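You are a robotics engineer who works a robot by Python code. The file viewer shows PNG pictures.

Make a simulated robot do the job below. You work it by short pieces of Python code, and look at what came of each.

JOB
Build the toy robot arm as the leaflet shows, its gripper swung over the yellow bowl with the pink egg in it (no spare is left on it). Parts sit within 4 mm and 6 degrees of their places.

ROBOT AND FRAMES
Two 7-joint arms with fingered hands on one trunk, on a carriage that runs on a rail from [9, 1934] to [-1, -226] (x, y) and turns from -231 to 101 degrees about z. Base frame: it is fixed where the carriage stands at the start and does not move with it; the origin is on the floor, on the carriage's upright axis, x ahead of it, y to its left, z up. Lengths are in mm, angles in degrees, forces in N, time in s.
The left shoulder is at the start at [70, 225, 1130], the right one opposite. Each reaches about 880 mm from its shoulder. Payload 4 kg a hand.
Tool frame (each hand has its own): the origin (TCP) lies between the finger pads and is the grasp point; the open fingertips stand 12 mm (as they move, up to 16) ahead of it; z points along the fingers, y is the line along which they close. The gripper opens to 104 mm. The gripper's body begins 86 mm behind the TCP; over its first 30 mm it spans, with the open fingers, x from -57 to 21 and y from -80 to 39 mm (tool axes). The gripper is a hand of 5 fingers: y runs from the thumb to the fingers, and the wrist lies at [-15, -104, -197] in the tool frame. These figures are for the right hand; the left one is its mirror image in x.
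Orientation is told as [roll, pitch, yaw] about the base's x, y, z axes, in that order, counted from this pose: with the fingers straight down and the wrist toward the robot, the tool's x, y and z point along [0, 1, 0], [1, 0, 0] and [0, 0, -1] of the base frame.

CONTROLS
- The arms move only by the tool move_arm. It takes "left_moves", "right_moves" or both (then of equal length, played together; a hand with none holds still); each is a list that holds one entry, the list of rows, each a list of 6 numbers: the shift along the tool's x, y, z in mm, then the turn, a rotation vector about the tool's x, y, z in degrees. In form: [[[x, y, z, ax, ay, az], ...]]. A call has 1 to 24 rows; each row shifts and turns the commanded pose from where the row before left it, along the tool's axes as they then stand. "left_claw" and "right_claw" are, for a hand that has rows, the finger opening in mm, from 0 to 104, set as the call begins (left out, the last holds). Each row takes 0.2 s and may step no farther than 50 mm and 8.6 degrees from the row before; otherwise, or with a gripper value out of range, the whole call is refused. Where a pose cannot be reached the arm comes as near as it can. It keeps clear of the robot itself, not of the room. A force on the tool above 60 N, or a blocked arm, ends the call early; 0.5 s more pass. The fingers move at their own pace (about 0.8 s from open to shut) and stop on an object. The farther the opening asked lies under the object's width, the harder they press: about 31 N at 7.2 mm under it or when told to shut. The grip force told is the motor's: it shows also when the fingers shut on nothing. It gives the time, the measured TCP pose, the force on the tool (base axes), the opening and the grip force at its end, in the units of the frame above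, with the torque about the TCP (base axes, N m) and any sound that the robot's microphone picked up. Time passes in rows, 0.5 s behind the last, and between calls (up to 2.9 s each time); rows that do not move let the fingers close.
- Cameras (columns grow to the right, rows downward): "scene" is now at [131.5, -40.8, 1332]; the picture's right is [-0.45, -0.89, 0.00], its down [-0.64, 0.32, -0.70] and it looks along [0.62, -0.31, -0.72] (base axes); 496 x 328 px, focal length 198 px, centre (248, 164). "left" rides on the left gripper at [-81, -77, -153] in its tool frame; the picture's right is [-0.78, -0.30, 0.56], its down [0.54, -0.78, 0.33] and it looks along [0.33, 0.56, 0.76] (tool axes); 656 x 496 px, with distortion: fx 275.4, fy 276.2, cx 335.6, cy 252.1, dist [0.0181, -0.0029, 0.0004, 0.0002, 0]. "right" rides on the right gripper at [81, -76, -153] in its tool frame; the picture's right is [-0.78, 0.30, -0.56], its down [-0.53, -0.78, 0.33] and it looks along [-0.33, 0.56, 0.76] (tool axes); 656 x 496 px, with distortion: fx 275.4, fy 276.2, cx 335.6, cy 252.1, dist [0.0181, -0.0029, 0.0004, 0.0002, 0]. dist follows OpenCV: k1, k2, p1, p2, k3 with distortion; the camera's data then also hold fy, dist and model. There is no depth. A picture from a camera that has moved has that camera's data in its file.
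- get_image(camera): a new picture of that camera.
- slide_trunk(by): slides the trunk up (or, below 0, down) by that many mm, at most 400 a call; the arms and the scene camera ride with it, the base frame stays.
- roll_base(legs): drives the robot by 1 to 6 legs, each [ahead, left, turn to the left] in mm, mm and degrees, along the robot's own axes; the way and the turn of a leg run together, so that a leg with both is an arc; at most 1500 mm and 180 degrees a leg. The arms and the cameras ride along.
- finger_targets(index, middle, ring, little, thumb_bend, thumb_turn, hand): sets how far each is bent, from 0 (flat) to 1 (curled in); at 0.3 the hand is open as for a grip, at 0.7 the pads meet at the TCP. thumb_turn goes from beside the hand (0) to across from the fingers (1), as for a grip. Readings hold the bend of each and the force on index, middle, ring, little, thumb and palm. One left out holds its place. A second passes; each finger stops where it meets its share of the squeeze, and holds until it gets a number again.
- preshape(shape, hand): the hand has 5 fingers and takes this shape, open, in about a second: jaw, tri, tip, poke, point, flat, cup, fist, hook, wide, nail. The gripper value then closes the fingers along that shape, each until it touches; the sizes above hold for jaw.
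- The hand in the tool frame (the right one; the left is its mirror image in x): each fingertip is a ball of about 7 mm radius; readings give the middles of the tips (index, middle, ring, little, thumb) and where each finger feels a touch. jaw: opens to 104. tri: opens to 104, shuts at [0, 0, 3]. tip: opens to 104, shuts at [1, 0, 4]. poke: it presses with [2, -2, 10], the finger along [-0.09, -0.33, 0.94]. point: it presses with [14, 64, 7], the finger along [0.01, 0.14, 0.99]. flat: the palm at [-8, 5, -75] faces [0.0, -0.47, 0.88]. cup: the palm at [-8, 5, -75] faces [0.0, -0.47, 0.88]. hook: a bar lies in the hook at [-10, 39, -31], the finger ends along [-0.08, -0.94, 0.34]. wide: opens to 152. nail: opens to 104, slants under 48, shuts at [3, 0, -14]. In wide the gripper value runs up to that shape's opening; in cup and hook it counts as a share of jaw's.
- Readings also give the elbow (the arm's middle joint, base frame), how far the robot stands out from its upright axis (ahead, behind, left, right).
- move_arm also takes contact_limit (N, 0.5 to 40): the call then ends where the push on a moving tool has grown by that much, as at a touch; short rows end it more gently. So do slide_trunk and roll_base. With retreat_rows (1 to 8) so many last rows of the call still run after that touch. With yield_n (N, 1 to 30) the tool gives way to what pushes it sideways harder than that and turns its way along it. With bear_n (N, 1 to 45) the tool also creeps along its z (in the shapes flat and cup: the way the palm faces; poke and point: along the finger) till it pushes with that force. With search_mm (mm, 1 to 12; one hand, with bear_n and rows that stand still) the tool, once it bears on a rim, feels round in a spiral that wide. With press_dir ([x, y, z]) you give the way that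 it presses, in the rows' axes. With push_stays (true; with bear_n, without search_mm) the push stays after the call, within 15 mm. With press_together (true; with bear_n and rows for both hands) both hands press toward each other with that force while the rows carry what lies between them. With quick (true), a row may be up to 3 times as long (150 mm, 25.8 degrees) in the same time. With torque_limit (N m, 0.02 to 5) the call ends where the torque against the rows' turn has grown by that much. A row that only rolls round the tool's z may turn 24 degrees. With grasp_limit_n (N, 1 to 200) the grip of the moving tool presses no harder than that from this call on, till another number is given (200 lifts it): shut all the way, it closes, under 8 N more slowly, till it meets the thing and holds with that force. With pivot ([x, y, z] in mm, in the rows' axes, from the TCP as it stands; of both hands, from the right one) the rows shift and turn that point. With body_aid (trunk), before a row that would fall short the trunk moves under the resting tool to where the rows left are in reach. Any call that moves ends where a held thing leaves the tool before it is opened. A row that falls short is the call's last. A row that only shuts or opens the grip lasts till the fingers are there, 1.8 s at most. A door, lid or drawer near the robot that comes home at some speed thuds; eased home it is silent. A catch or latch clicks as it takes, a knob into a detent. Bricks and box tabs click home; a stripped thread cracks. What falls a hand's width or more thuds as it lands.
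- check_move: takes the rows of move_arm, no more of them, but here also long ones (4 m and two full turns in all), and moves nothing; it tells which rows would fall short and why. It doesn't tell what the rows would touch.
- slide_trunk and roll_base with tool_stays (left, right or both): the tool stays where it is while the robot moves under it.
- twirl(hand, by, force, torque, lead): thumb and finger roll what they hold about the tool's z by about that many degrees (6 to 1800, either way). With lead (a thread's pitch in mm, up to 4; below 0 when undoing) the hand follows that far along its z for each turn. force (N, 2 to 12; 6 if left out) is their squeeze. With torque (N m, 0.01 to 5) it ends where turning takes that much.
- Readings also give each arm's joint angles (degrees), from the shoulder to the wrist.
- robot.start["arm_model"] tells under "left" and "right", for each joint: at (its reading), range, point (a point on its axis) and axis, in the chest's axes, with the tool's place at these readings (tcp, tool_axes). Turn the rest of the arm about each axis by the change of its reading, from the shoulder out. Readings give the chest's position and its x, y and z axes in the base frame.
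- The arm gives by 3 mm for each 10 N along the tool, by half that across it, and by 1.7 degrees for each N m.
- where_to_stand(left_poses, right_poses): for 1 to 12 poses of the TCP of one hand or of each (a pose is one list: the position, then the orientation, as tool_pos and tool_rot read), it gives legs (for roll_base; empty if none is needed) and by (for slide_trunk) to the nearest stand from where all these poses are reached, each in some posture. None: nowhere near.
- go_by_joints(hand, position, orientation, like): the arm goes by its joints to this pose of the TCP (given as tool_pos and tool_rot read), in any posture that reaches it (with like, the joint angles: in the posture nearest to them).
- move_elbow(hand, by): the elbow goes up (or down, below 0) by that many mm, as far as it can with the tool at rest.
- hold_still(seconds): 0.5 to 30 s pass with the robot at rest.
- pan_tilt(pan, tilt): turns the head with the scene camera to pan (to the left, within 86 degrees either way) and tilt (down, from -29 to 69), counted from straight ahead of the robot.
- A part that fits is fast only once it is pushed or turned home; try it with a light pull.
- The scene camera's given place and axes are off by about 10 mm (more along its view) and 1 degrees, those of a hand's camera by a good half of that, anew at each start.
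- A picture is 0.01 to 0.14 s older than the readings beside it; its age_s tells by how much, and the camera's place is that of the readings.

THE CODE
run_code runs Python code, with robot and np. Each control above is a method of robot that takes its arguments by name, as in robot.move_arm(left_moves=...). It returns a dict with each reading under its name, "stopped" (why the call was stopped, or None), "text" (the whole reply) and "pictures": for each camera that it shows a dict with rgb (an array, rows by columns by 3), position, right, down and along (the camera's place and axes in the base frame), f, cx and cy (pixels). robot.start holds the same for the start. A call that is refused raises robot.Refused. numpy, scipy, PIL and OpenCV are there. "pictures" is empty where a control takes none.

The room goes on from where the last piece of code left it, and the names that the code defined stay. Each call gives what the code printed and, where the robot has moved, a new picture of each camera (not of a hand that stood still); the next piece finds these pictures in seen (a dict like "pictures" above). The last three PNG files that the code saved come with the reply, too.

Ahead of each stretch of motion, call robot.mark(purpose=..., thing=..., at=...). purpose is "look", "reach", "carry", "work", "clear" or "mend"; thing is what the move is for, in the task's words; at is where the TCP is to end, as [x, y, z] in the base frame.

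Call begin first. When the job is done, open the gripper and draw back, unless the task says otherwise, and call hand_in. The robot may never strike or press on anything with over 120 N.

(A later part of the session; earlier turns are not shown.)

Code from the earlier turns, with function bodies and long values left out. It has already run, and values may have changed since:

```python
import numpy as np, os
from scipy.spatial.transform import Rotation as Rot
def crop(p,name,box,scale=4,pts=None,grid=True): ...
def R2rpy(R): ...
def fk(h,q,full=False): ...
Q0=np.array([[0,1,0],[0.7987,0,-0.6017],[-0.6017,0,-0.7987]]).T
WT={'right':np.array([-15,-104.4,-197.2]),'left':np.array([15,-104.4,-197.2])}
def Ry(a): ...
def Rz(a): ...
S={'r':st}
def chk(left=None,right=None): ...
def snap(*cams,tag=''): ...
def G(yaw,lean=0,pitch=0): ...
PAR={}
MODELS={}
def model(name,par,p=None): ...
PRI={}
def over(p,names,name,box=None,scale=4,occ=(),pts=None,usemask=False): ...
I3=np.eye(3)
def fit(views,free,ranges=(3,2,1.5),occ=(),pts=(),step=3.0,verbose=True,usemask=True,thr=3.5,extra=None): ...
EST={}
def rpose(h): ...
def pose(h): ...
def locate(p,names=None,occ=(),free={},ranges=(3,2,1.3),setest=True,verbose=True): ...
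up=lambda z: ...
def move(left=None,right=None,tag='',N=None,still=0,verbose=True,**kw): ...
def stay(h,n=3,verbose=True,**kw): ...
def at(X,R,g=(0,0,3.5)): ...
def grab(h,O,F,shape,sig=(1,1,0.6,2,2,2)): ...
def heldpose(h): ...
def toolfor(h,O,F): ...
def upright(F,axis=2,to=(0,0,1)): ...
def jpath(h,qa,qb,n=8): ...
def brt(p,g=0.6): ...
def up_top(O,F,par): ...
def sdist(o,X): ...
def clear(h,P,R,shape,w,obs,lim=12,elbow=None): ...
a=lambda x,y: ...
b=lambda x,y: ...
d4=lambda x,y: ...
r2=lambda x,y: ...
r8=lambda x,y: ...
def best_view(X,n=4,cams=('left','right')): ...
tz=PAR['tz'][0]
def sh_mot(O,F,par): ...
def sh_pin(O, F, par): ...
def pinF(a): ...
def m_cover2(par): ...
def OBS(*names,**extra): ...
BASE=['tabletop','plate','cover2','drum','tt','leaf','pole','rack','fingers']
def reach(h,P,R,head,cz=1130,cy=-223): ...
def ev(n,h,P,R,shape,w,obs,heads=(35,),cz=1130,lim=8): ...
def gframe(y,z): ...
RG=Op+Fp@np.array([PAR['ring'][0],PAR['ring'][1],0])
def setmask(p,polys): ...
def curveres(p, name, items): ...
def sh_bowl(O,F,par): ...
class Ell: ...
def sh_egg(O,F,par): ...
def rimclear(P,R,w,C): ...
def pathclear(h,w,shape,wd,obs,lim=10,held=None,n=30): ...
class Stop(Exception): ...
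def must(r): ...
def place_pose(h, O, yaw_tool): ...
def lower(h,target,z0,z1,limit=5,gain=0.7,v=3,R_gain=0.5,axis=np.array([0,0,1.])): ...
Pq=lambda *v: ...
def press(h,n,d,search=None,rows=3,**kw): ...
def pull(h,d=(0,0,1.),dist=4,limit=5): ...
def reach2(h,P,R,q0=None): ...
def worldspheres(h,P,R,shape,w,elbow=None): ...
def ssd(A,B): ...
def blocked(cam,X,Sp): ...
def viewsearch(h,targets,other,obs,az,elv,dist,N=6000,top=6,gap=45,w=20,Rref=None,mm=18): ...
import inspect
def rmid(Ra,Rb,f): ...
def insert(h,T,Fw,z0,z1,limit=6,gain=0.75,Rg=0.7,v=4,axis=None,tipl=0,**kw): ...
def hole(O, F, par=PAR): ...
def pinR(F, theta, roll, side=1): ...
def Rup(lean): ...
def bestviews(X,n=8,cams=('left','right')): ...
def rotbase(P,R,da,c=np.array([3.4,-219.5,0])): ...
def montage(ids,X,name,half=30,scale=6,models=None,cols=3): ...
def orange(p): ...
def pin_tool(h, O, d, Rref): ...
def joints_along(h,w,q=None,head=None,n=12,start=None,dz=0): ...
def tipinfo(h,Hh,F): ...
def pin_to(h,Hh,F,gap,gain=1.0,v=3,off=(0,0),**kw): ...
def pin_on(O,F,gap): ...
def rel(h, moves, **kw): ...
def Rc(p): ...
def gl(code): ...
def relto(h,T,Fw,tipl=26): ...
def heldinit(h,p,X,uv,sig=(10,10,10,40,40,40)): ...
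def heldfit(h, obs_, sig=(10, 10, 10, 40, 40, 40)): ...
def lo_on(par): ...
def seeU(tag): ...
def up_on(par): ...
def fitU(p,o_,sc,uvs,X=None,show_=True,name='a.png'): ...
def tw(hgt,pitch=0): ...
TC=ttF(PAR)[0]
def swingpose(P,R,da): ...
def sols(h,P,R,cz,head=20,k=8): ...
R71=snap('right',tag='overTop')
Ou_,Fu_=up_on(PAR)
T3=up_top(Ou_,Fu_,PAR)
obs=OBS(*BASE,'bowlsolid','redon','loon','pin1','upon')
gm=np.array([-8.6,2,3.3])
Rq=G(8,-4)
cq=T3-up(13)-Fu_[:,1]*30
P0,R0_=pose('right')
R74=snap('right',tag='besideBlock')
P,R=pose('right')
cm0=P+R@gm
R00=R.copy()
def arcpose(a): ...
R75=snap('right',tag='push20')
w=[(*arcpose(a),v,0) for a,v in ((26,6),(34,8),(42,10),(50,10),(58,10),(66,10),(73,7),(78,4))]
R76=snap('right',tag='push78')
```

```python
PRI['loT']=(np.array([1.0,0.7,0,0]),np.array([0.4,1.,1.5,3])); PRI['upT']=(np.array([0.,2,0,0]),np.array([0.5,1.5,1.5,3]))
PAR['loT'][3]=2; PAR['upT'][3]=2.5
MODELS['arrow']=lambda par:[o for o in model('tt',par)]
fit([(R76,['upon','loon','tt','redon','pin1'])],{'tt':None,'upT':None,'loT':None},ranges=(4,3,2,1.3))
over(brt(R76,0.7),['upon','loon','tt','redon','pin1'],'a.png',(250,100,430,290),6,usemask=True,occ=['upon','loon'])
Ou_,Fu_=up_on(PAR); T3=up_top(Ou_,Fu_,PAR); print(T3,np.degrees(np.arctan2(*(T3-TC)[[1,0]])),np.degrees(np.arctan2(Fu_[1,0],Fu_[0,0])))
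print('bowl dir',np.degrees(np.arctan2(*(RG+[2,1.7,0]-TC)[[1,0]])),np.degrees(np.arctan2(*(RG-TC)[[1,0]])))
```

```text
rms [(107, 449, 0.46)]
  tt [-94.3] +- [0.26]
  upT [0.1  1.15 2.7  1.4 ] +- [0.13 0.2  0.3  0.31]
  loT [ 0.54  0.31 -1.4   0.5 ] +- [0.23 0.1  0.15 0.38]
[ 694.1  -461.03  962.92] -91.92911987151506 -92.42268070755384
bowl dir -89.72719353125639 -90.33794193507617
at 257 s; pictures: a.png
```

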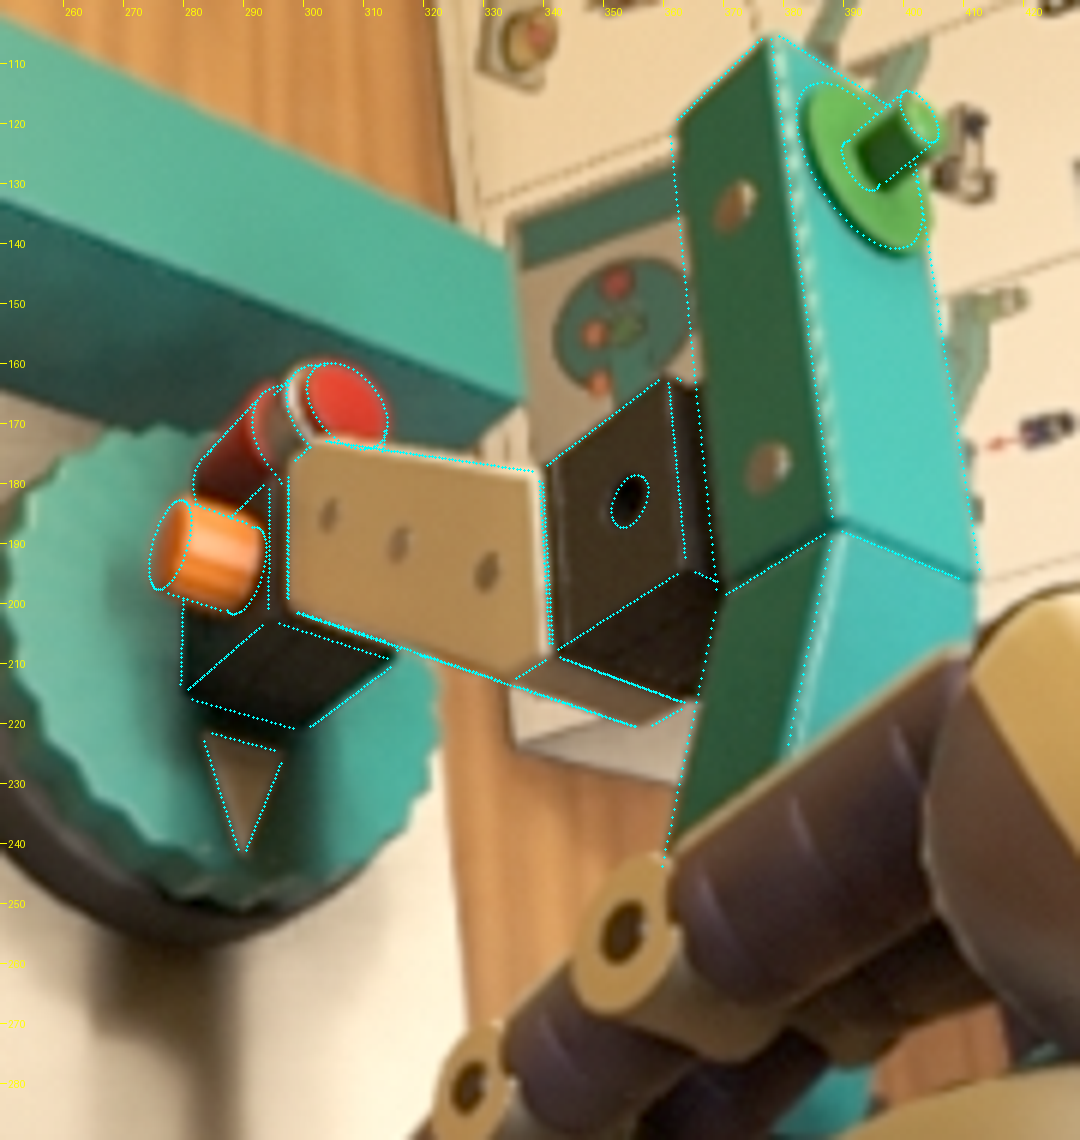

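```python
EST['right']=None
P,R=pose('right'); Pn,Rn=TC+Rz(2.2)@(P-TC),R
r=must(move(right=[(Pn,Rn,3)]))
MODELS['greenon']=lambda par:sh_mot(up_on(par)[0]+up_on(par)[1]@np.array([par['upa'][6],0,par['upa'][2]+1]),up_on(par)[1],par)
PAR['tt'][0]+=2.2
obs=OBS(*BASE,'bowlsolid','redon','loon','pin1','upon','green','pinA','pinB','blue','knob')
RG_=G(10,10); cG=np.array([*PAR['green'][:2],tz+15]); gmot=(0,1.0,3.5)
PG=at(cG,RG_,gmot); P0,R0_=pose('right')
w=[(P0+np.array([-28,-2,3.]),R0_,14),(np.array([575,-570,925.]),rmid(R0_,RG_,0.6),38),(PG+up(55),RG_,28)]
pathclear('right',w,'tri',30,obs,14,n=40); joints_along('right',w+[(PG,RG_,10)],n=6); c=chk(right=w+[(PG,RG_,10)])
print(clear('right',PG,RG_,'tri',46,obs,14))
Ou_,Fu_=up_on(PAR); peg=Ou_+Fu_@np.array([-35.85,0,20.2]); print(peg, sols('right',at(peg+up(15),RG_),RG_,1228,k=5))
```

```text
t 257.5 stopped: None chest [-0.3, -221.7, 1227.8] [-3.5, -222.7, 19.9]
right [662.7, -459.6, 950.0] [-3.8, 0.0, 61.1] F [-1.0, -0.8, -0.9] M [-0.01, -0.01, 0.05] w 0.1 gf 12.1 tri ff [0.1, 0.8, 0.0, 0.1, 0.1, 0.1] 
   q [27.9, 68.7, -23.0, 88.7, 90.4, -63.7, -39.2] el [322.0, -677.9, 1122.2]
path: [(-3.5, ('middle', 'upon'), 0), (11.2, ('index', 'upon'), 0)]
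[ 637. -466.  951.] [ 19.  74. -19.  95.  94. -59. -38.] [ 300. -699. 1142.] 477
[ 595. -533.  935.] [ 17.  99. -43. 101. 118. -28. -32.] [ 259. -726. 1271.] 449
[ 559. -608.  897.] [ 25. 105. -66. 101. 140. -15. -42.] [ 233. -730. 1296.] 453
[ 536. -664.  846.] [ 48. 103. -94.  94. 152. -12. -49.] [ 216. -740. 1265.] 479
[ 534. -669.  814.] [  63.  100. -111.   90.  157.  -11.  -57.] [ 221. -741. 1239.] 494
[ 534. -669.  798.] [  81.   99. -128.   88.  153.  -12.  -55.] [ 219. -741. 1222.] 502
check (18 rows): every row is in reach
right fingertips at the last pose, as now bent (base frame): [[536.0, -658.0, 795.0], [537.0, -676.0, 793.0], [536.0, -704.0, 858.0], [537.0, -717.0, 860.0], [531.0, -667.0, 795.0]]
[(5.9, 'middle', 'tabletop'), (7.7, 'thumb', 'tabletop'), (9.1, 'index', 'tabletop'), (10.9, 'index', 'green'), (11.2, 'middle', 'green'), (11.3, 'thumb', 'green')]
[ 699.5  -325.74  990.85] [(13, [39, 8, 17, 98, 9, -102, -1], 979), (12, [42, 0, 25, 98, 0, -102, -11], 988), (13, [46, -8, 33, 98, -10, -102, -20], 1006), (8, [52, -15, 43, 98, -19, -99, -29], 1034), (2, [59, -21, 53, 98, -28, -96, -38], 1070)]
at 258 s; pictures: scene, right
```

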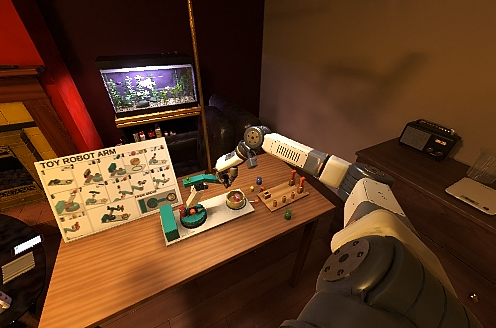

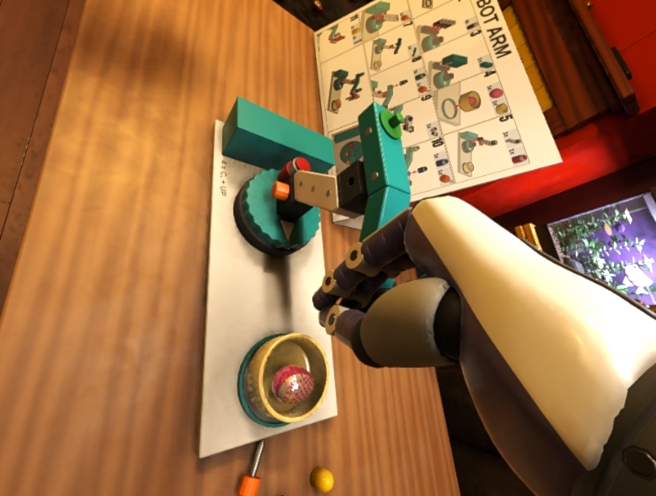

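```python
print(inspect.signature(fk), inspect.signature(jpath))
def fk2(h,q,chest=None,head=None):
    s=1 if h=='left' else -1; chest=np.array(S['r']['chest position'],float) if chest is None else chest; head=S['r']['robot x, y, heading'][2] if head is None else head
    R123=Rot.from_euler('YXZ',[QS[0]*q[0],QS[1]*q[1],QS[2]*q[2]],degrees=True).as_matrix(); R4=Ry(-q[3]); Sh=np.array([70,225*s,0.])
    E=Sh+R123@np.array([20,0,-340.]); W=E+R123@R4@np.array([-20,0,-320.])
    R=R123@R4@Rot.from_euler('ZYZ',[QS[3]*q[4],QS[4]*q[5],QS[5]*q[6]],degrees=True).as_matrix()@Q0
    C=Rz(head); return chest+C@(W-R@WT[h]),C@R,chest+C@E
import itertools
qn=np.array(S['r']['right_joint angles']); Pn,Rn=rpose('right'); bestq=None
for QS in itertools.product((1,-1),repeat=6):
    P_,R_,E_=fk2('right',qn); e_=np.linalg.norm(P_-Pn)+100*np.linalg.norm(R_-Rn)
    if bestq is None or e_<bestq[0]: bestq=(e_,QS)
print(bestq); QS=bestq[1]
def jcheck(h,q0,q1,shape,wd,obs,lim=20,n=12):
    for f_ in np.linspace(0,1,n):
        P_,R_,E_=fk2(h,np.array(q0)*(1-f_)+np.array(q1)*f_); print(np.round(P_),np.round(R2rpy(R_)),np.round(E_),clear(h,P_,R_,shape,wd,obs,lim,E_))
sg=sols('right',PG+up(55),RG_,1228,k=12); print(sg)
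```

```text
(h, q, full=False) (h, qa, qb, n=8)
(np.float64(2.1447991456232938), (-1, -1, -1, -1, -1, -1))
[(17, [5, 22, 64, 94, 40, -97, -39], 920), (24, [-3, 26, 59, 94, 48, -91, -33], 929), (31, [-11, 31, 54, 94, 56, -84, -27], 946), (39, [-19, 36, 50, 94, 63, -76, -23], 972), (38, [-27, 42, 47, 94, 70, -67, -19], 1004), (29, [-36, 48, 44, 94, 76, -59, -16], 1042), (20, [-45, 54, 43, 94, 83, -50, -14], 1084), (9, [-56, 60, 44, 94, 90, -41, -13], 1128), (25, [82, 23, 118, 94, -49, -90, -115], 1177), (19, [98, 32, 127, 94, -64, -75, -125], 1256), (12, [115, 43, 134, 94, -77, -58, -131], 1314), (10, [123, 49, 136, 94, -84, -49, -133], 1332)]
at 258 s; pictures: none, as the robot has not moved
```

```python
print(fk2('right',[-19,36,50,94,63,-76,-23])[0],PG+up(55))
jcheck('right',[19,74,-19,95,94,-59,-38],[-19,36,50,94,63,-76,-23],'tri',46,obs,25)
```

```text
[ 533.22 -671.17  851.31] [ 534.44 -668.6   852.76]
[ 635. -461.  948.] [-4. -0. 62.] [ 300. -698. 1139.] [(16.2, 'middle', 'upon'), (19.9, 'ring', 'upon'), (22.0, 'little', 'upon')]
[ 639. -456.  948.] [-3. -2. 60.] [ 298. -692. 1120.] [(11.6, 'middle', 'upon'), (18.0, 'ring', 'upon'), (21.8, 'little', 'upon')]
[ 642. -457.  947.] [-2. -4. 58.] [ 293. -687. 1101.] [(8.1, 'middle', 'upon'), (15.8, 'ring', 'upon'), (20.8, 'little', 'upon'), (23.7, 'index', 'upon')]
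[ 643. -462.  944.] [-1. -5. 55.] [ 286. -681. 1081.] [(5.7, 'middle', 'upon'), (12.8, 'ring', 'upon'), (18.1, 'little', 'upon'), (20.6, 'index', 'upon')]
[ 643. -473.  940.] [-0. -6. 51.] [ 276. -676. 1063.] [(3.5, 'middle', 'upon'), (8.7, 'ring', 'upon'), (14.5, 'little', 'upon'), (19.2, 'index', 'upon')]
[ 641. -489.  933.] [ 1. -7. 47.] [ 263. -670. 1046.] [(2.5, 'middle', 'upon'), (13.6, 'ring', 'upon'), (17.4, 'index', 'upon'), (23.0, 'little', 'upon')]
[ 635. -510.  924.] [ 3. -7. 42.] [ 248. -665. 1029.] [(10.0, 'middle', 'upon'), (18.3, 'index', 'upon')]
[ 626. -536.  912.] [ 5. -7. 36.] [ 231. -659. 1014.] []
[ 611. -566.  899.] [ 6. -6. 30.] [ 212. -653. 1001.] []
[ 592. -599.  884.] [ 8. -5. 24.] [ 191. -647.  989.] []
[ 566. -634.  868.] [ 9. -2. 17.] [ 168. -641.  979.] []
[ 533. -671.  851.] [10.  0. 10.] [ 144. -634.  972.] []
at 258 s; pictures: none, as the robot has not moved
```

```python
P0,R0_=pose('right')
w=[(P0+np.array([-25,-1,2.]),R0_,14),(np.array([590,-500,940.]),rmid(R0_,RG_,0.55),36),(np.array([550,-600,895.]),RG_,40),(PG+up(48),RG_,28)]
pathclear('right',w,'tri',48,obs,14,n=40)
robot.mark(purpose='reach',thing='green motor',at=[float(x) for x in PG])
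r=must(move(right=w[:1]))
r=must(move(right=w[1:],right_claw=48))
R77=snap('right',tag='preG')
over(R77,['green','rack','pinA','pinB','fingers','tabletop','plate','blue','knob'],'a.png',(0,0,656,496),1.8)
```

```text
path: [(-7.9, ('middle', 'upon'), 0), (7.3, ('index', 'upon'), 0)]
  (off target by [ 0.12 -2.   -1.96] 0.1 )
t 258.4 stopped: None chest [-0.1, -221.8, 1227.8] [-3.5, -222.7, 19.9]
right [638.2, -462.4, 950.1] [-3.9, -0.1, 61.1] F [0.2, 0.3, 1.0] M [0.02, 0.02, 0.0] w 0.1 gf 12.2 tri ff [0.0, 0.0, 0.1, 0.0, 0.0, 0.0] 
   q [21.0, 73.9, -20.7, 94.5, 93.2, -59.2, -37.2] el [301.9, -699.4, 1140.4]
  (off target by [ 2.06  1.7  -3.96] 0.2 )
t 261.3 stopped: None chest [-0.8, -221.4, 1226.7] [-3.5, -222.7, 19.9]
right [536.5, -666.9, 841.8] [10.0, 0.2, 9.9] F [-0.2, -0.4, -0.4] M [-0.03, 0.0, -0.02] w 48.2 gf 0.1 tri ff [0.0, 0.0, 0.0, 0.0, 0.0, 0.0] 
   q [56.7, 102.9, -101.1, 93.6, 143.1, -13.3, -42.2] el [210.3, -741.7, 1253.9]
at 261 s; pictures: scene, right, a.png
```

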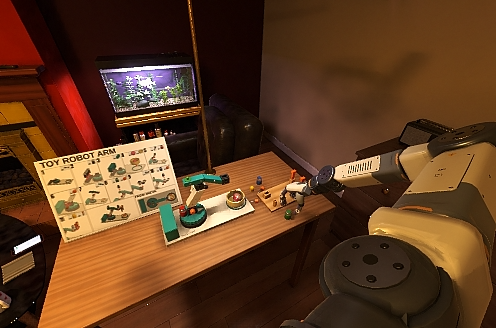

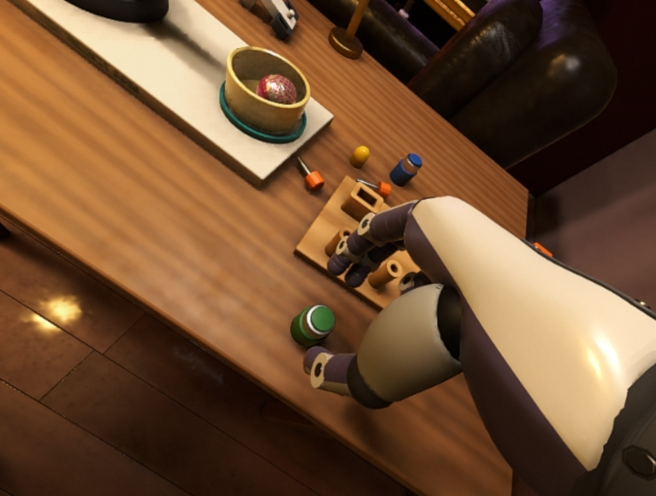

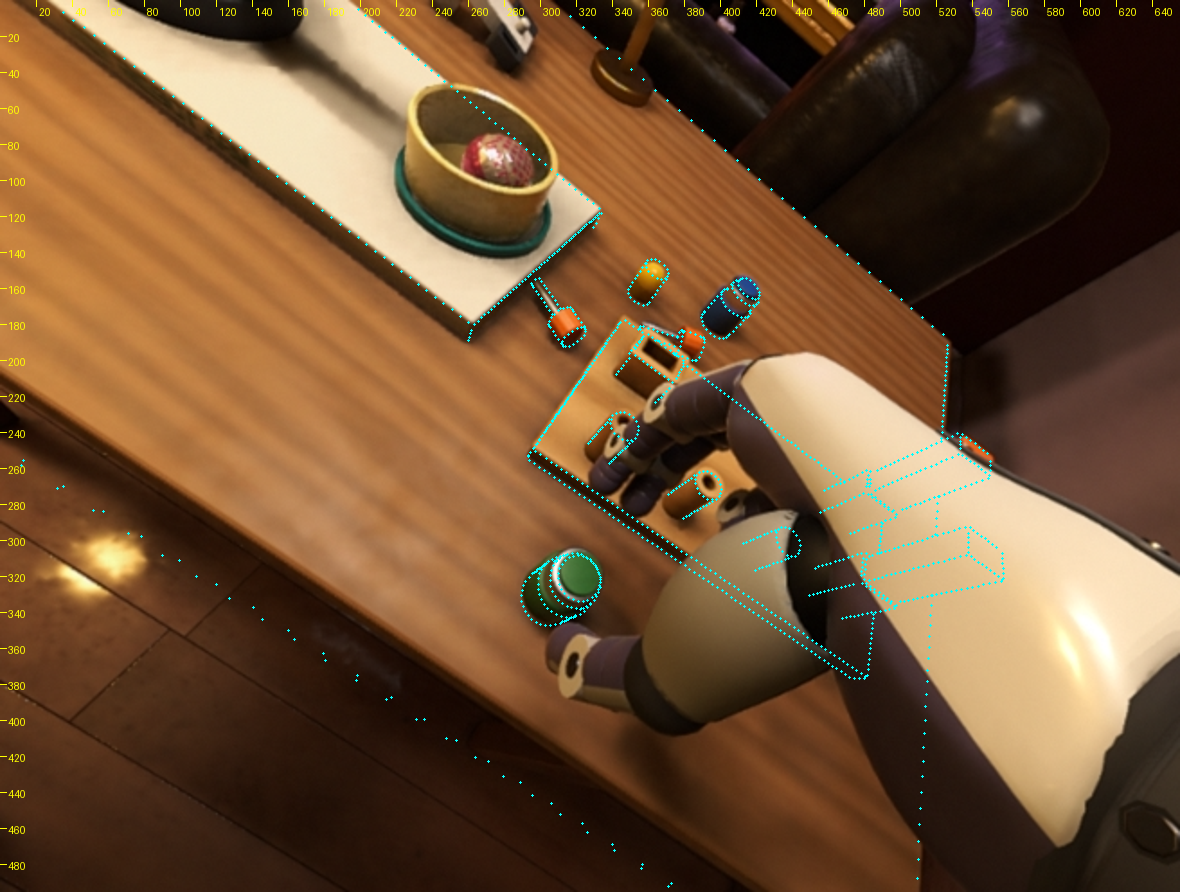

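```python
handM=[(302,360),(308,345),(322,344),(335,352),(355,350),(366,312),(380,296),(345,290),(325,272),(340,240),(372,214),(410,195),(656,190),(656,496),(530,496),(455,378),(375,412),(345,394),(310,388)]
setmask(R77,[handM])
locate(R77,['plate','drum','bowlon','blue'])
PRI['green']=(PAR['green'].copy(),np.array([3,3,1,1.]))
fit([(R77,['green'])],{'green':[0,1]},ranges=(3,2,1.3),step=1.5)
cG=np.array([*PAR['green'][:2],tz+15.5]); PG=at(cG,RG_,gmot)
r=must(move(right=[(PG+up(20),RG_,12),(PG,RG_,7)]))
R78=snap('right',tag='atG'); R78['mask']=R77['mask']
locate(R78,['plate','drum','bowlon','blue'])
fit([(R77,['green']),(R78,['green'])],{'green':[0,1]},ranges=(3,2,1.3),step=1.5)
P,R=pose('right'); cG=np.array([*PAR['green'][:2],tz+15.5]); print('centre in tool',R.T@(cG-P))
over(R78,['green'],'a.png',(280,240,390,370),8)
```

```text
rms [(108, 268, 0.4)]
  i_108 [-0.32  0.26  0.34 -0.14  0.05  0.08] +- [0.28 0.24 0.26 0.05 0.04 0.03]
  tool [ 535.56 -667.11  842.67] [9.91 0.07 9.96] | minus est [-0.94 -0.21  0.87] | minus reading [-0.94 -0.21  0.87]
rms [(108, 188, 0.51)]
  green [ 536.14 -667.82    1.      1.  ] +- [0.07 0.06]
  (off target by [-0.46 -0.51  2.54] 0.2 )
t 263.1 stopped: None chest [-1.1, -221.7, 1229.2] [-3.5, -222.8, 19.9]
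right [534.8, -669.1, 800.8] [9.9, 0.2, 9.9] F [-0.4, 0.2, 0.1] M [-0.02, 0.0, -0.01] w 48.2 gf 0.1 tri ff [0.1, 0.0, 0.0, 0.0, 0.0, 0.0] 
   q [79.4, 98.9, -126.5, 88.3, 152.1, -11.6, -53.9] el [222.1, -739.7, 1224.1]
rms [(109, 206, 0.42)]
  i_109 [-0.28  0.05 -1.04 -0.04  0.12  0.08] +- [0.3  0.26 0.29 0.05 0.05 0.04]
  tool [ 535.04 -669.22  800.01] [9.9  0.05 9.94] | minus est [ 0.24 -0.12 -0.79] | minus reading [ 0.24 -0.12 -0.79]
rms [(108, 187, 0.51), (109, 133, 0.47)]
  green [ 536.29 -667.73    1.      1.  ] +- [0.05 0.04]
centre in tool [0.34 1.5  5.33]
at 263 s; pictures: scene, right, a.png
```

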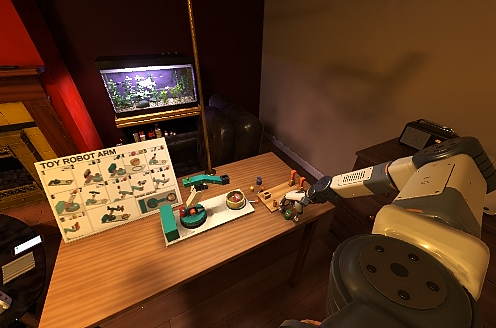

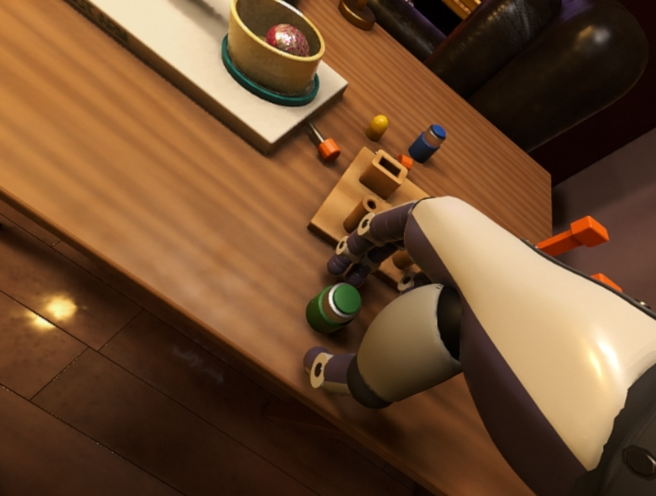

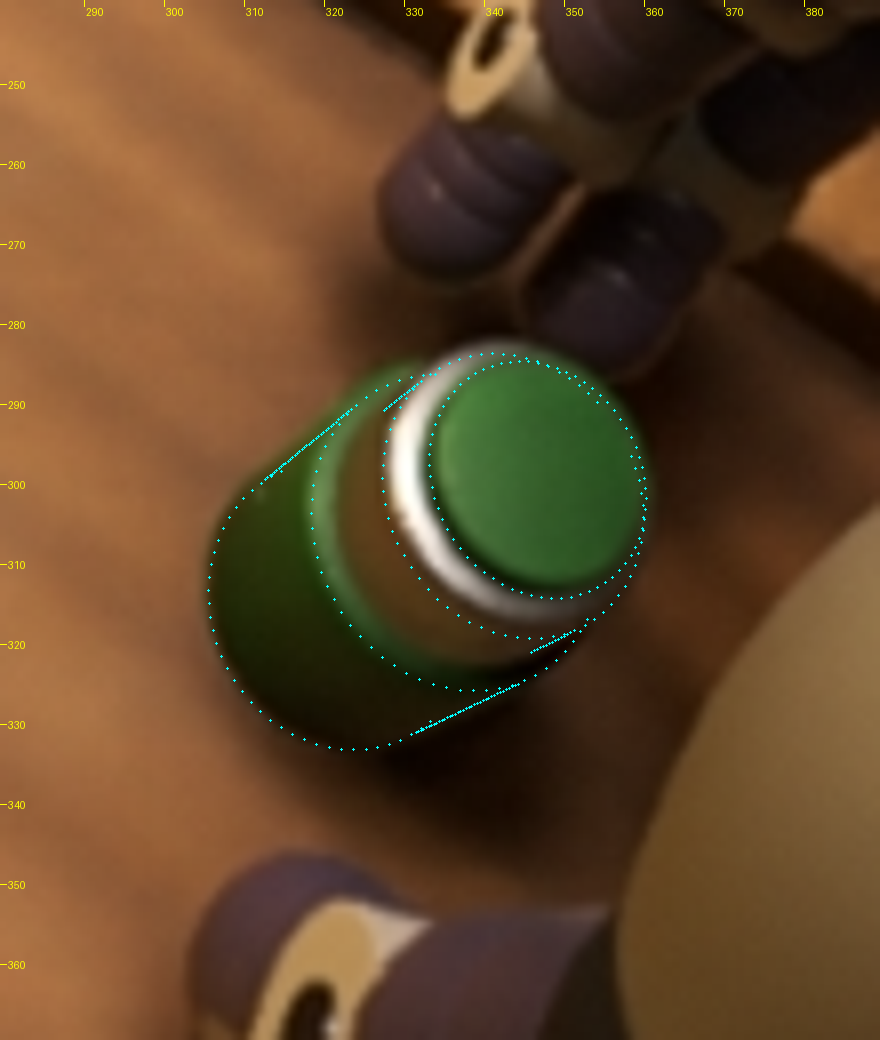

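```python
r=stay('right',3,right_claw=0,grasp_limit_n=15)
grab('right',np.array([*PAR['green'][:2],tz]),I3.copy(),sh_mot,sig=(1.5,1.5,1,2,2,2))
R79=snap('right',tag='gripG')
over(R79,['held_right'],'a.png',(280,240,390,370),8); print(r['right_touch'])
Ou_,Fu_=up_on(PAR); peg=Ou_+Fu_@np.array([-35.85,0,20.2]); print(peg)
P0,R0_=pose('right'); Pt,Rt=place_pose('right',peg+up(17),10)
w=[(P0+up(50),R0_,18),(np.array([570,-560,950.]),R0_,45),(np.array([640,-400,1045.]),Rt,45),(Pt+up(16),Rt,30),(Pt,Rt,10)]
obs=OBS(*BASE,'bowlsolid','redon','loon','pin1','upon','pinA','pinB','blue','knob')
pathclear('right',w,'tri',25,obs,25,held=True,n=50); joints_along('right',w,n=8); c=chk(right=w)
```

```text
t 265.2 stopped: None chest [-1.2, -221.7, 1229.2] [-3.5, -222.7, 19.9]
right [534.7, -669.1, 800.9] [9.9, 0.2, 9.9] F [-0.6, -0.2, 0.2] M [0.02, -0.01, -0.02] w 18.8 gf 12.6 tri ff [5.2, 6.2, 0.1, 0.0, 11.5, 0.0] 
   q [79.3, 99.0, -126.4, 88.3, 152.0, -11.6, -53.8] el [222.1, -739.7, 1224.1]
   tips [[9.0, 16.3, 3.5], [-9.1, 15.1, 4.1], [1.2, -19.0, 3.2]]
[[6.3, 12.2, 3.4], [-6.4, 10.5, 4.0], None, None, [-0.3, -12.6, 3.3]]
[ 699.5  -325.74  990.85]
path: [(3.4, ('held', 'tabletop'), 0), (11.6, ('held', 'upon'), 49), (11.6, ('middle', 'tabletop'), 0), (13.3, ('thumb', 'tabletop'), 0), (14.7, ('index', 'tabletop'), 0), (21.5, ('middle', 'upon'), 49), (23.4, ('thumb', 'upon'), 49), (23.6, ('index', 'upon'), 49)]
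[ 535. -669.  823.] [  71.  101. -116.   91.  142.  -13.  -44.] [ 209. -743. 1237.] 492
[ 542. -647.  870.] [ 56. 105. -96.  98. 123. -14. -21.] [ 202. -743. 1266.] 462
[ 565. -577.  934.] [ 54. 105. -81. 109.  88. -25.  19.] [ 203. -742. 1272.] 417
[ 596. -501.  985.] [ 54.  98. -67. 113.  76. -40.  37.] [ 239. -735. 1252.] 397
[ 630. -423. 1031.] [ 73.  85. -73. 112.  71. -56.  46.] [ 303. -709. 1220.] 403
[ 670. -363. 1045.] [ 75.  72. -70. 105.  67. -63.  49.] [ 363. -667. 1203.] 435
[ 698. -328. 1039.] [ 77.  64. -72.  98.  65. -64.  50.] [ 394. -635. 1197.] 462
[ 698. -327. 1029.] [ 75.  64. -72.  98.  64. -63.  50.] [ 394. -634. 1193.] 463
check (17 rows): every row is in reach
right fingertips at the last pose, as now bent (base frame): [[713.0, -315.0, 1025.0], [715.0, -332.0, 1022.0], [698.0, -363.0, 1084.0], [700.0, -374.0, 1088.0], [680.0, -329.0, 1025.0]]
at 265 s; pictures: scene, right, a.png
```

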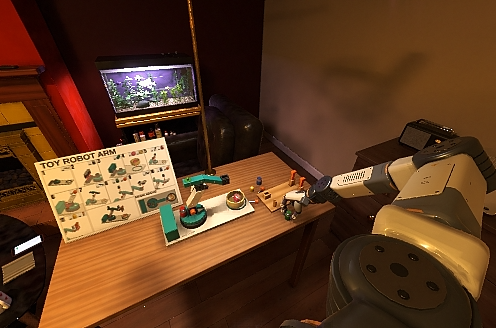

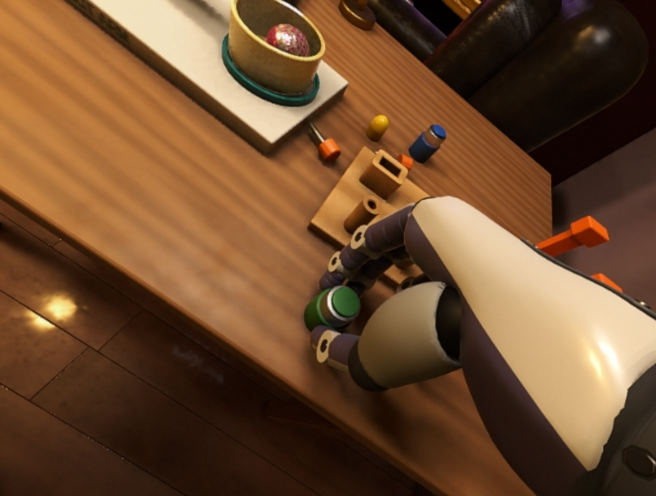

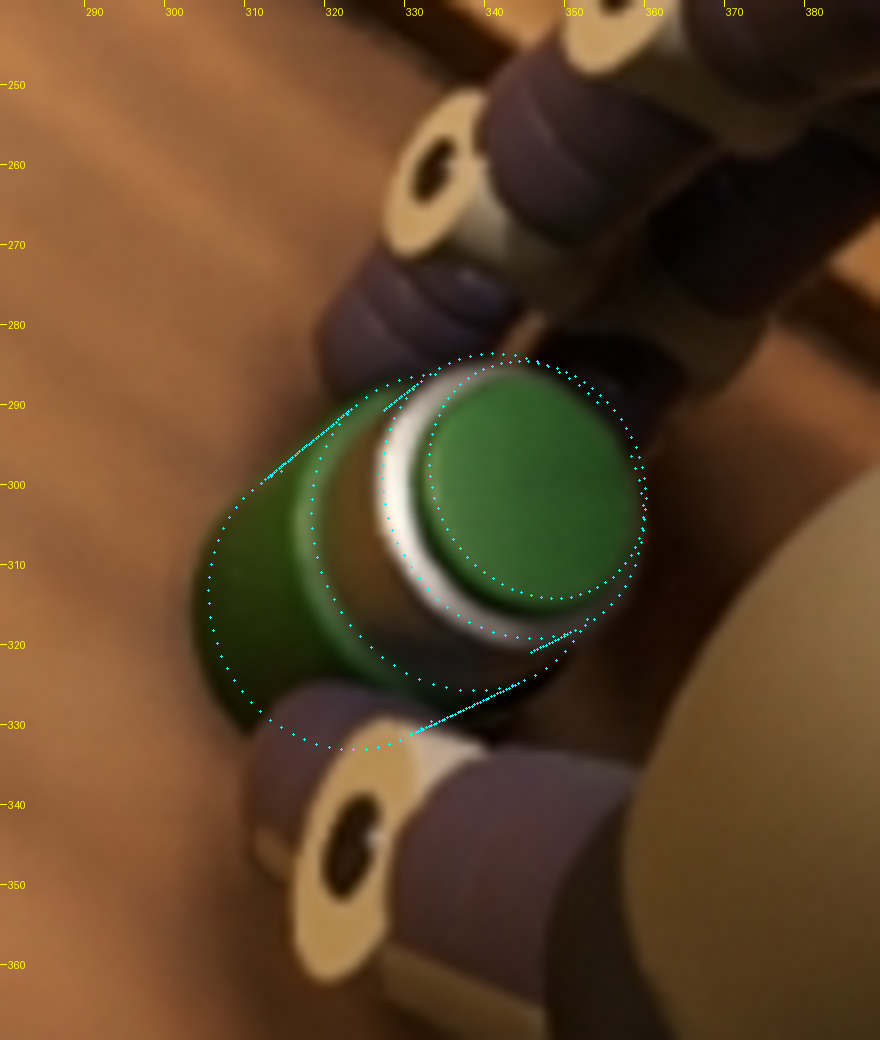

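```python
PAR['held_right']=np.array([0,-2.2,0,0,0,0.])
Pt,Rt=place_pose('right',peg+up(17),10); w[-2]=(Pt+up(16),Rt,30); w[-1]=(Pt,Rt,10)
robot.mark(purpose='carry',thing='green motor',at=[float(x) for x in Pt-up(17)])
r=must(move(right=w))
R80=snap('right',tag='overPegG'); S80=snap('scene')
handG=[(309,345),(314,328),(322,324),(340,331),(360,334),(372,305),(362,290),(340,282),(320,290),(318,280),(327,262),(345,238),(372,214),(410,195),(656,190),(656,496),(530,496),(455,372),(380,395),(345,374),(316,362)]
setmask(R80,[handG])
over(brt(R80,0.7),['held_right','upon','loon','cover2'],'a.png',(220,230,420,430),6,usemask=True,occ=['held_right','upon'])
crop(S80,'b.png',(165,150,235,220),12)
```

```text
t 269.2 stopped: None chest [-0.5, -221.6, 1225.9] [-3.5, -222.7, 19.9]
right [699.7, -325.8, 1029.5] [9.9, 0.2, 9.9] F [-0.2, -0.7, -1.2] M [0.02, -0.01, -0.02] w 18.2 gf 14.7 tri ff [6.8, 8.8, 0.0, 0.0, 14.4, 0.0] 
   q [54.1, 56.5, -41.4, 97.5, 55.8, -74.7, 42.5] el [394.6, -612.7, 1120.7]
at 269 s; pictures: scene, right, a.png, b.png
```

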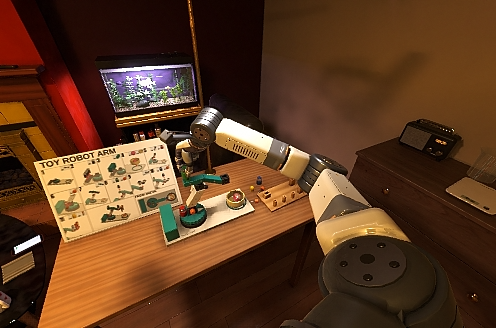

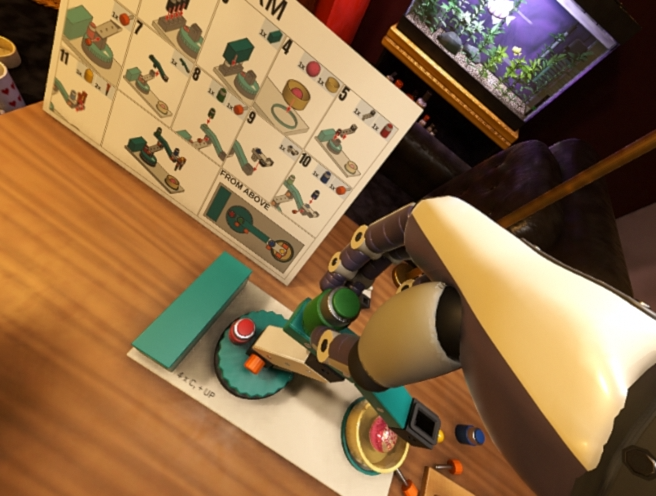

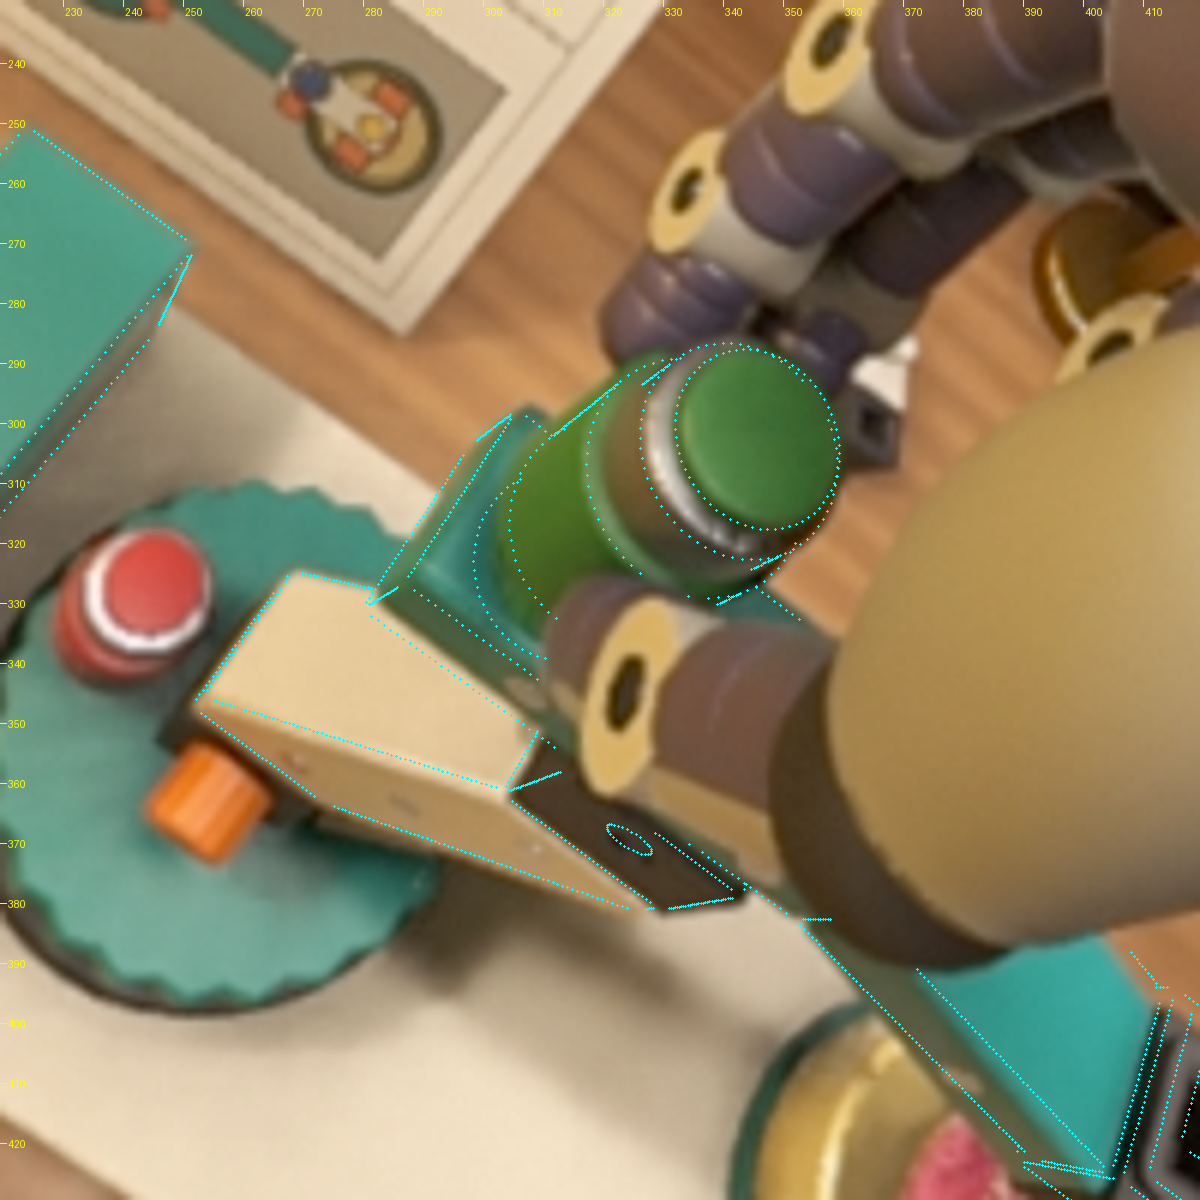

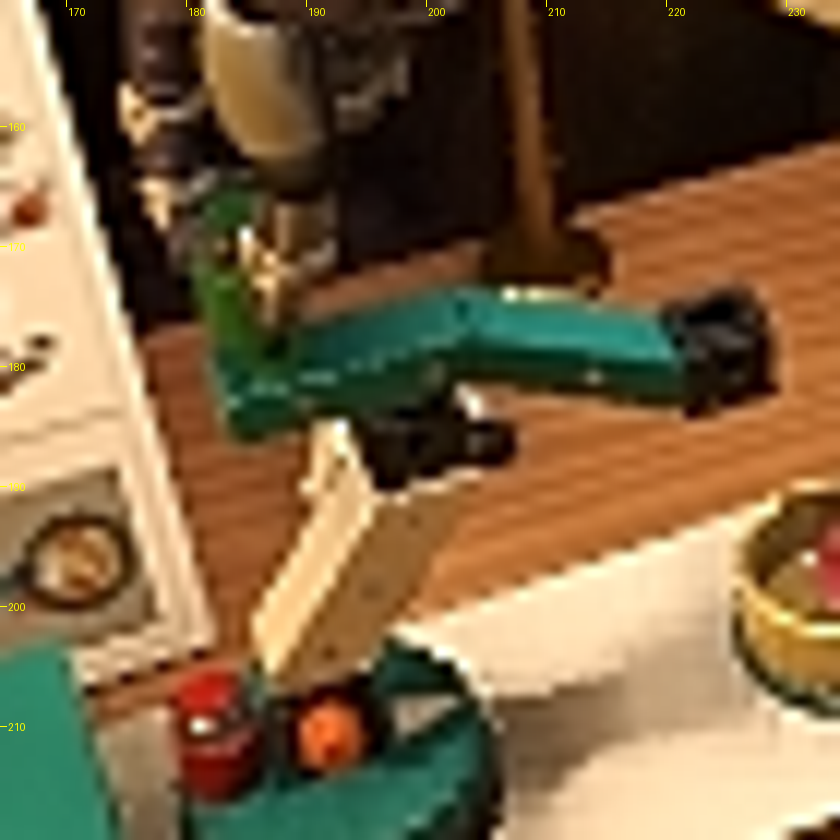

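```python
locate(R80,['plate','leaf','cover2','drum','bowlon'],occ=['upon','loon','held_right'])
fit([(R80,['upon','loon','tt','redon','pin1'])],{'tt':None,'upT':None,'loT':None},ranges=(3,2,1.3),occ=['held_right'])
PRI['held_right']=(np.array([0,-2.2,0,0,0,0.]),np.array([1,1,0.6,2,2,2.]))
fit([(R80,['held_right'])],{'held_right':None},ranges=(3,2,1.3),step=1.5)
Ou_,Fu_=up_on(PAR); peg=Ou_+Fu_@np.array([-35.85,0,20.2]); O,F=heldpose('right'); print(peg,O-peg,np.degrees(F[:2,2]),np.degrees(Fu_[:2,2]))
over(brt(R80,0.7),['held_right','upon','loon','cover2'],'a.png',(260,270,460,460),6,usemask=True,occ=['held_right','upon'])
```

```text
rms [(111, 553, 0.27)]
  i_111 [ 0.35  0.   -0.2   0.01 -0.03 -0.07] +- [0.25 0.23 0.11 0.03 0.03 0.02]
  tool [ 700.82 -326.72 1028.51] [ 9.92  0.05 10.05] | minus est [ 0.68 -0.29 -0.41] | minus reading [ 1.12 -0.92 -0.99]
rms [(111, 343, 0.49)]
  tt [-91.35] +- [0.23]
  upT [-0.78  1.46 -2.83 -1.12] +- [0.35 0.33 0.38 0.32]
  loT [0.99 0.71 0.01 1.94] +- [0.41 0.11 0.17 0.38]
rms [(111, 191, 0.55)]
  held_right [ 1.13 -2.46 -0.64  1.38  3.28  0.13] +- [0.23 0.24 0.46 0.49 0.25 2.35]
[ 701.25 -326.8   990.54] [-2.36  3.03 18.14] [ 1.94 -3.  ] [ 2.81 -2.19]
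at 269 s; pictures: a.png
```

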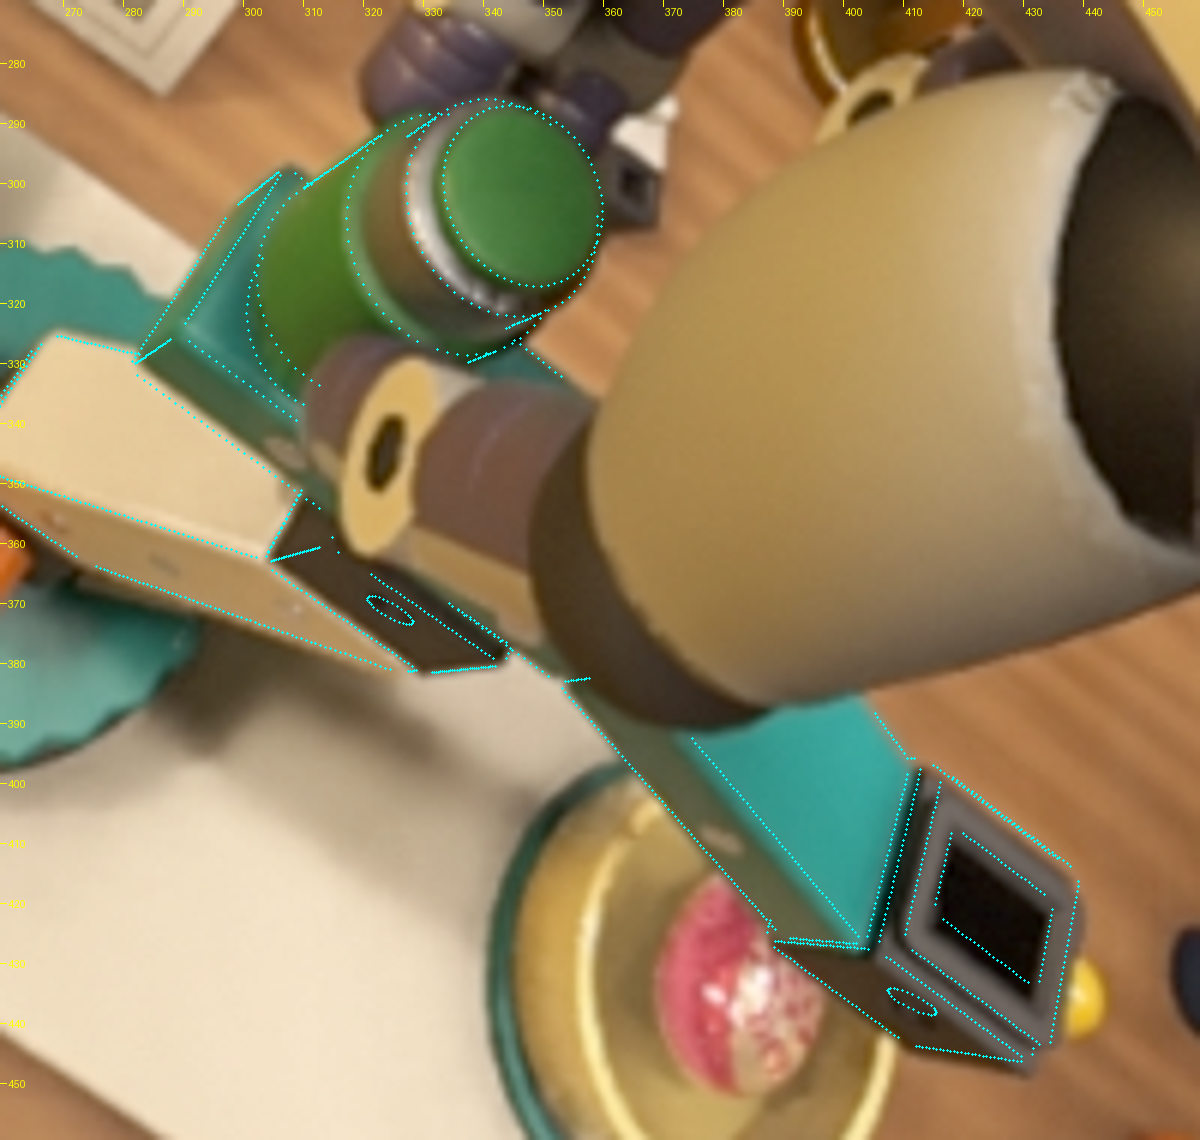

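```python
peg=peg+np.array([0,-0.5,0])
O,F=heldpose('right'); Fm=rmid(F,upright(F,2,Fu_[:,2]),0.5)
r=move(right=[(*toolfor('right',peg+up(12.5)+0.1*(O-peg)*[1,1,0],Fm),3,0),(*toolfor('right',peg+up(-1)+0.1*(O-peg)*[1,1,0],Fm),1.7)],contact_limit=3.5)
R81=snap('right',tag='onPegG'); R81['mask']=R80['mask']
locate(R81,['plate','leaf','cover2','drum','bowlon'],occ=['upon','loon','held_right'])
print(heldpose('right')[0]-peg)
over(brt(R81,0.7),['held_right','upon','loon','cover2'],'a.png',(260,270,460,460),6,usemask=True,occ=['held_right','upon'])
```

```text
>> ['heard: snap', "stopped in row 12 (right hand): the force on the tool changed by as much as was asked; the commanded pose now lies on the row's line, as far along as the tool got"]
  (off target by [-0.79  1.65  3.73] 0.1 )
t 272.2 stopped: stopped in row 12 (right hand): the force on the tool changed by as much as was asked; the commanded pose now lies on the row's line, as far along as the tool got chest [-0.8, -221.5, 1225.8] [-3.5, -222.8, 19.9]
right [702.3, -328.1, 1013.1] [9.5, 0.6, 10.0] F [-0.3, 1.0, 0.6] M [0.0, 0.05, 0.0] w 18.4 gf 14.6 tri ff [6.8, 8.5, 0.0, 0.0, 14.9, 0.1] 
   q [52.8, 56.3, -41.7, 96.5, 55.1, -73.2, 41.8] el [390.9, -612.3, 1118.1]
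rms [(113, 551, 0.29)]
  i_113 [ 0.48  0.63  0.49 -0.04 -0.06  0.02] +- [0.23 0.22 0.1  0.03 0.03 0.02]
  tool [ 703.3  -329.74 1013.13] [ 9.54  0.42 10.03] | minus est [ 1.   -1.64  0.03] | minus reading [ 1.   -1.64  0.03]
[0.02 0.36 2.74]
at 272 s; pictures: scene, right, a.png
```

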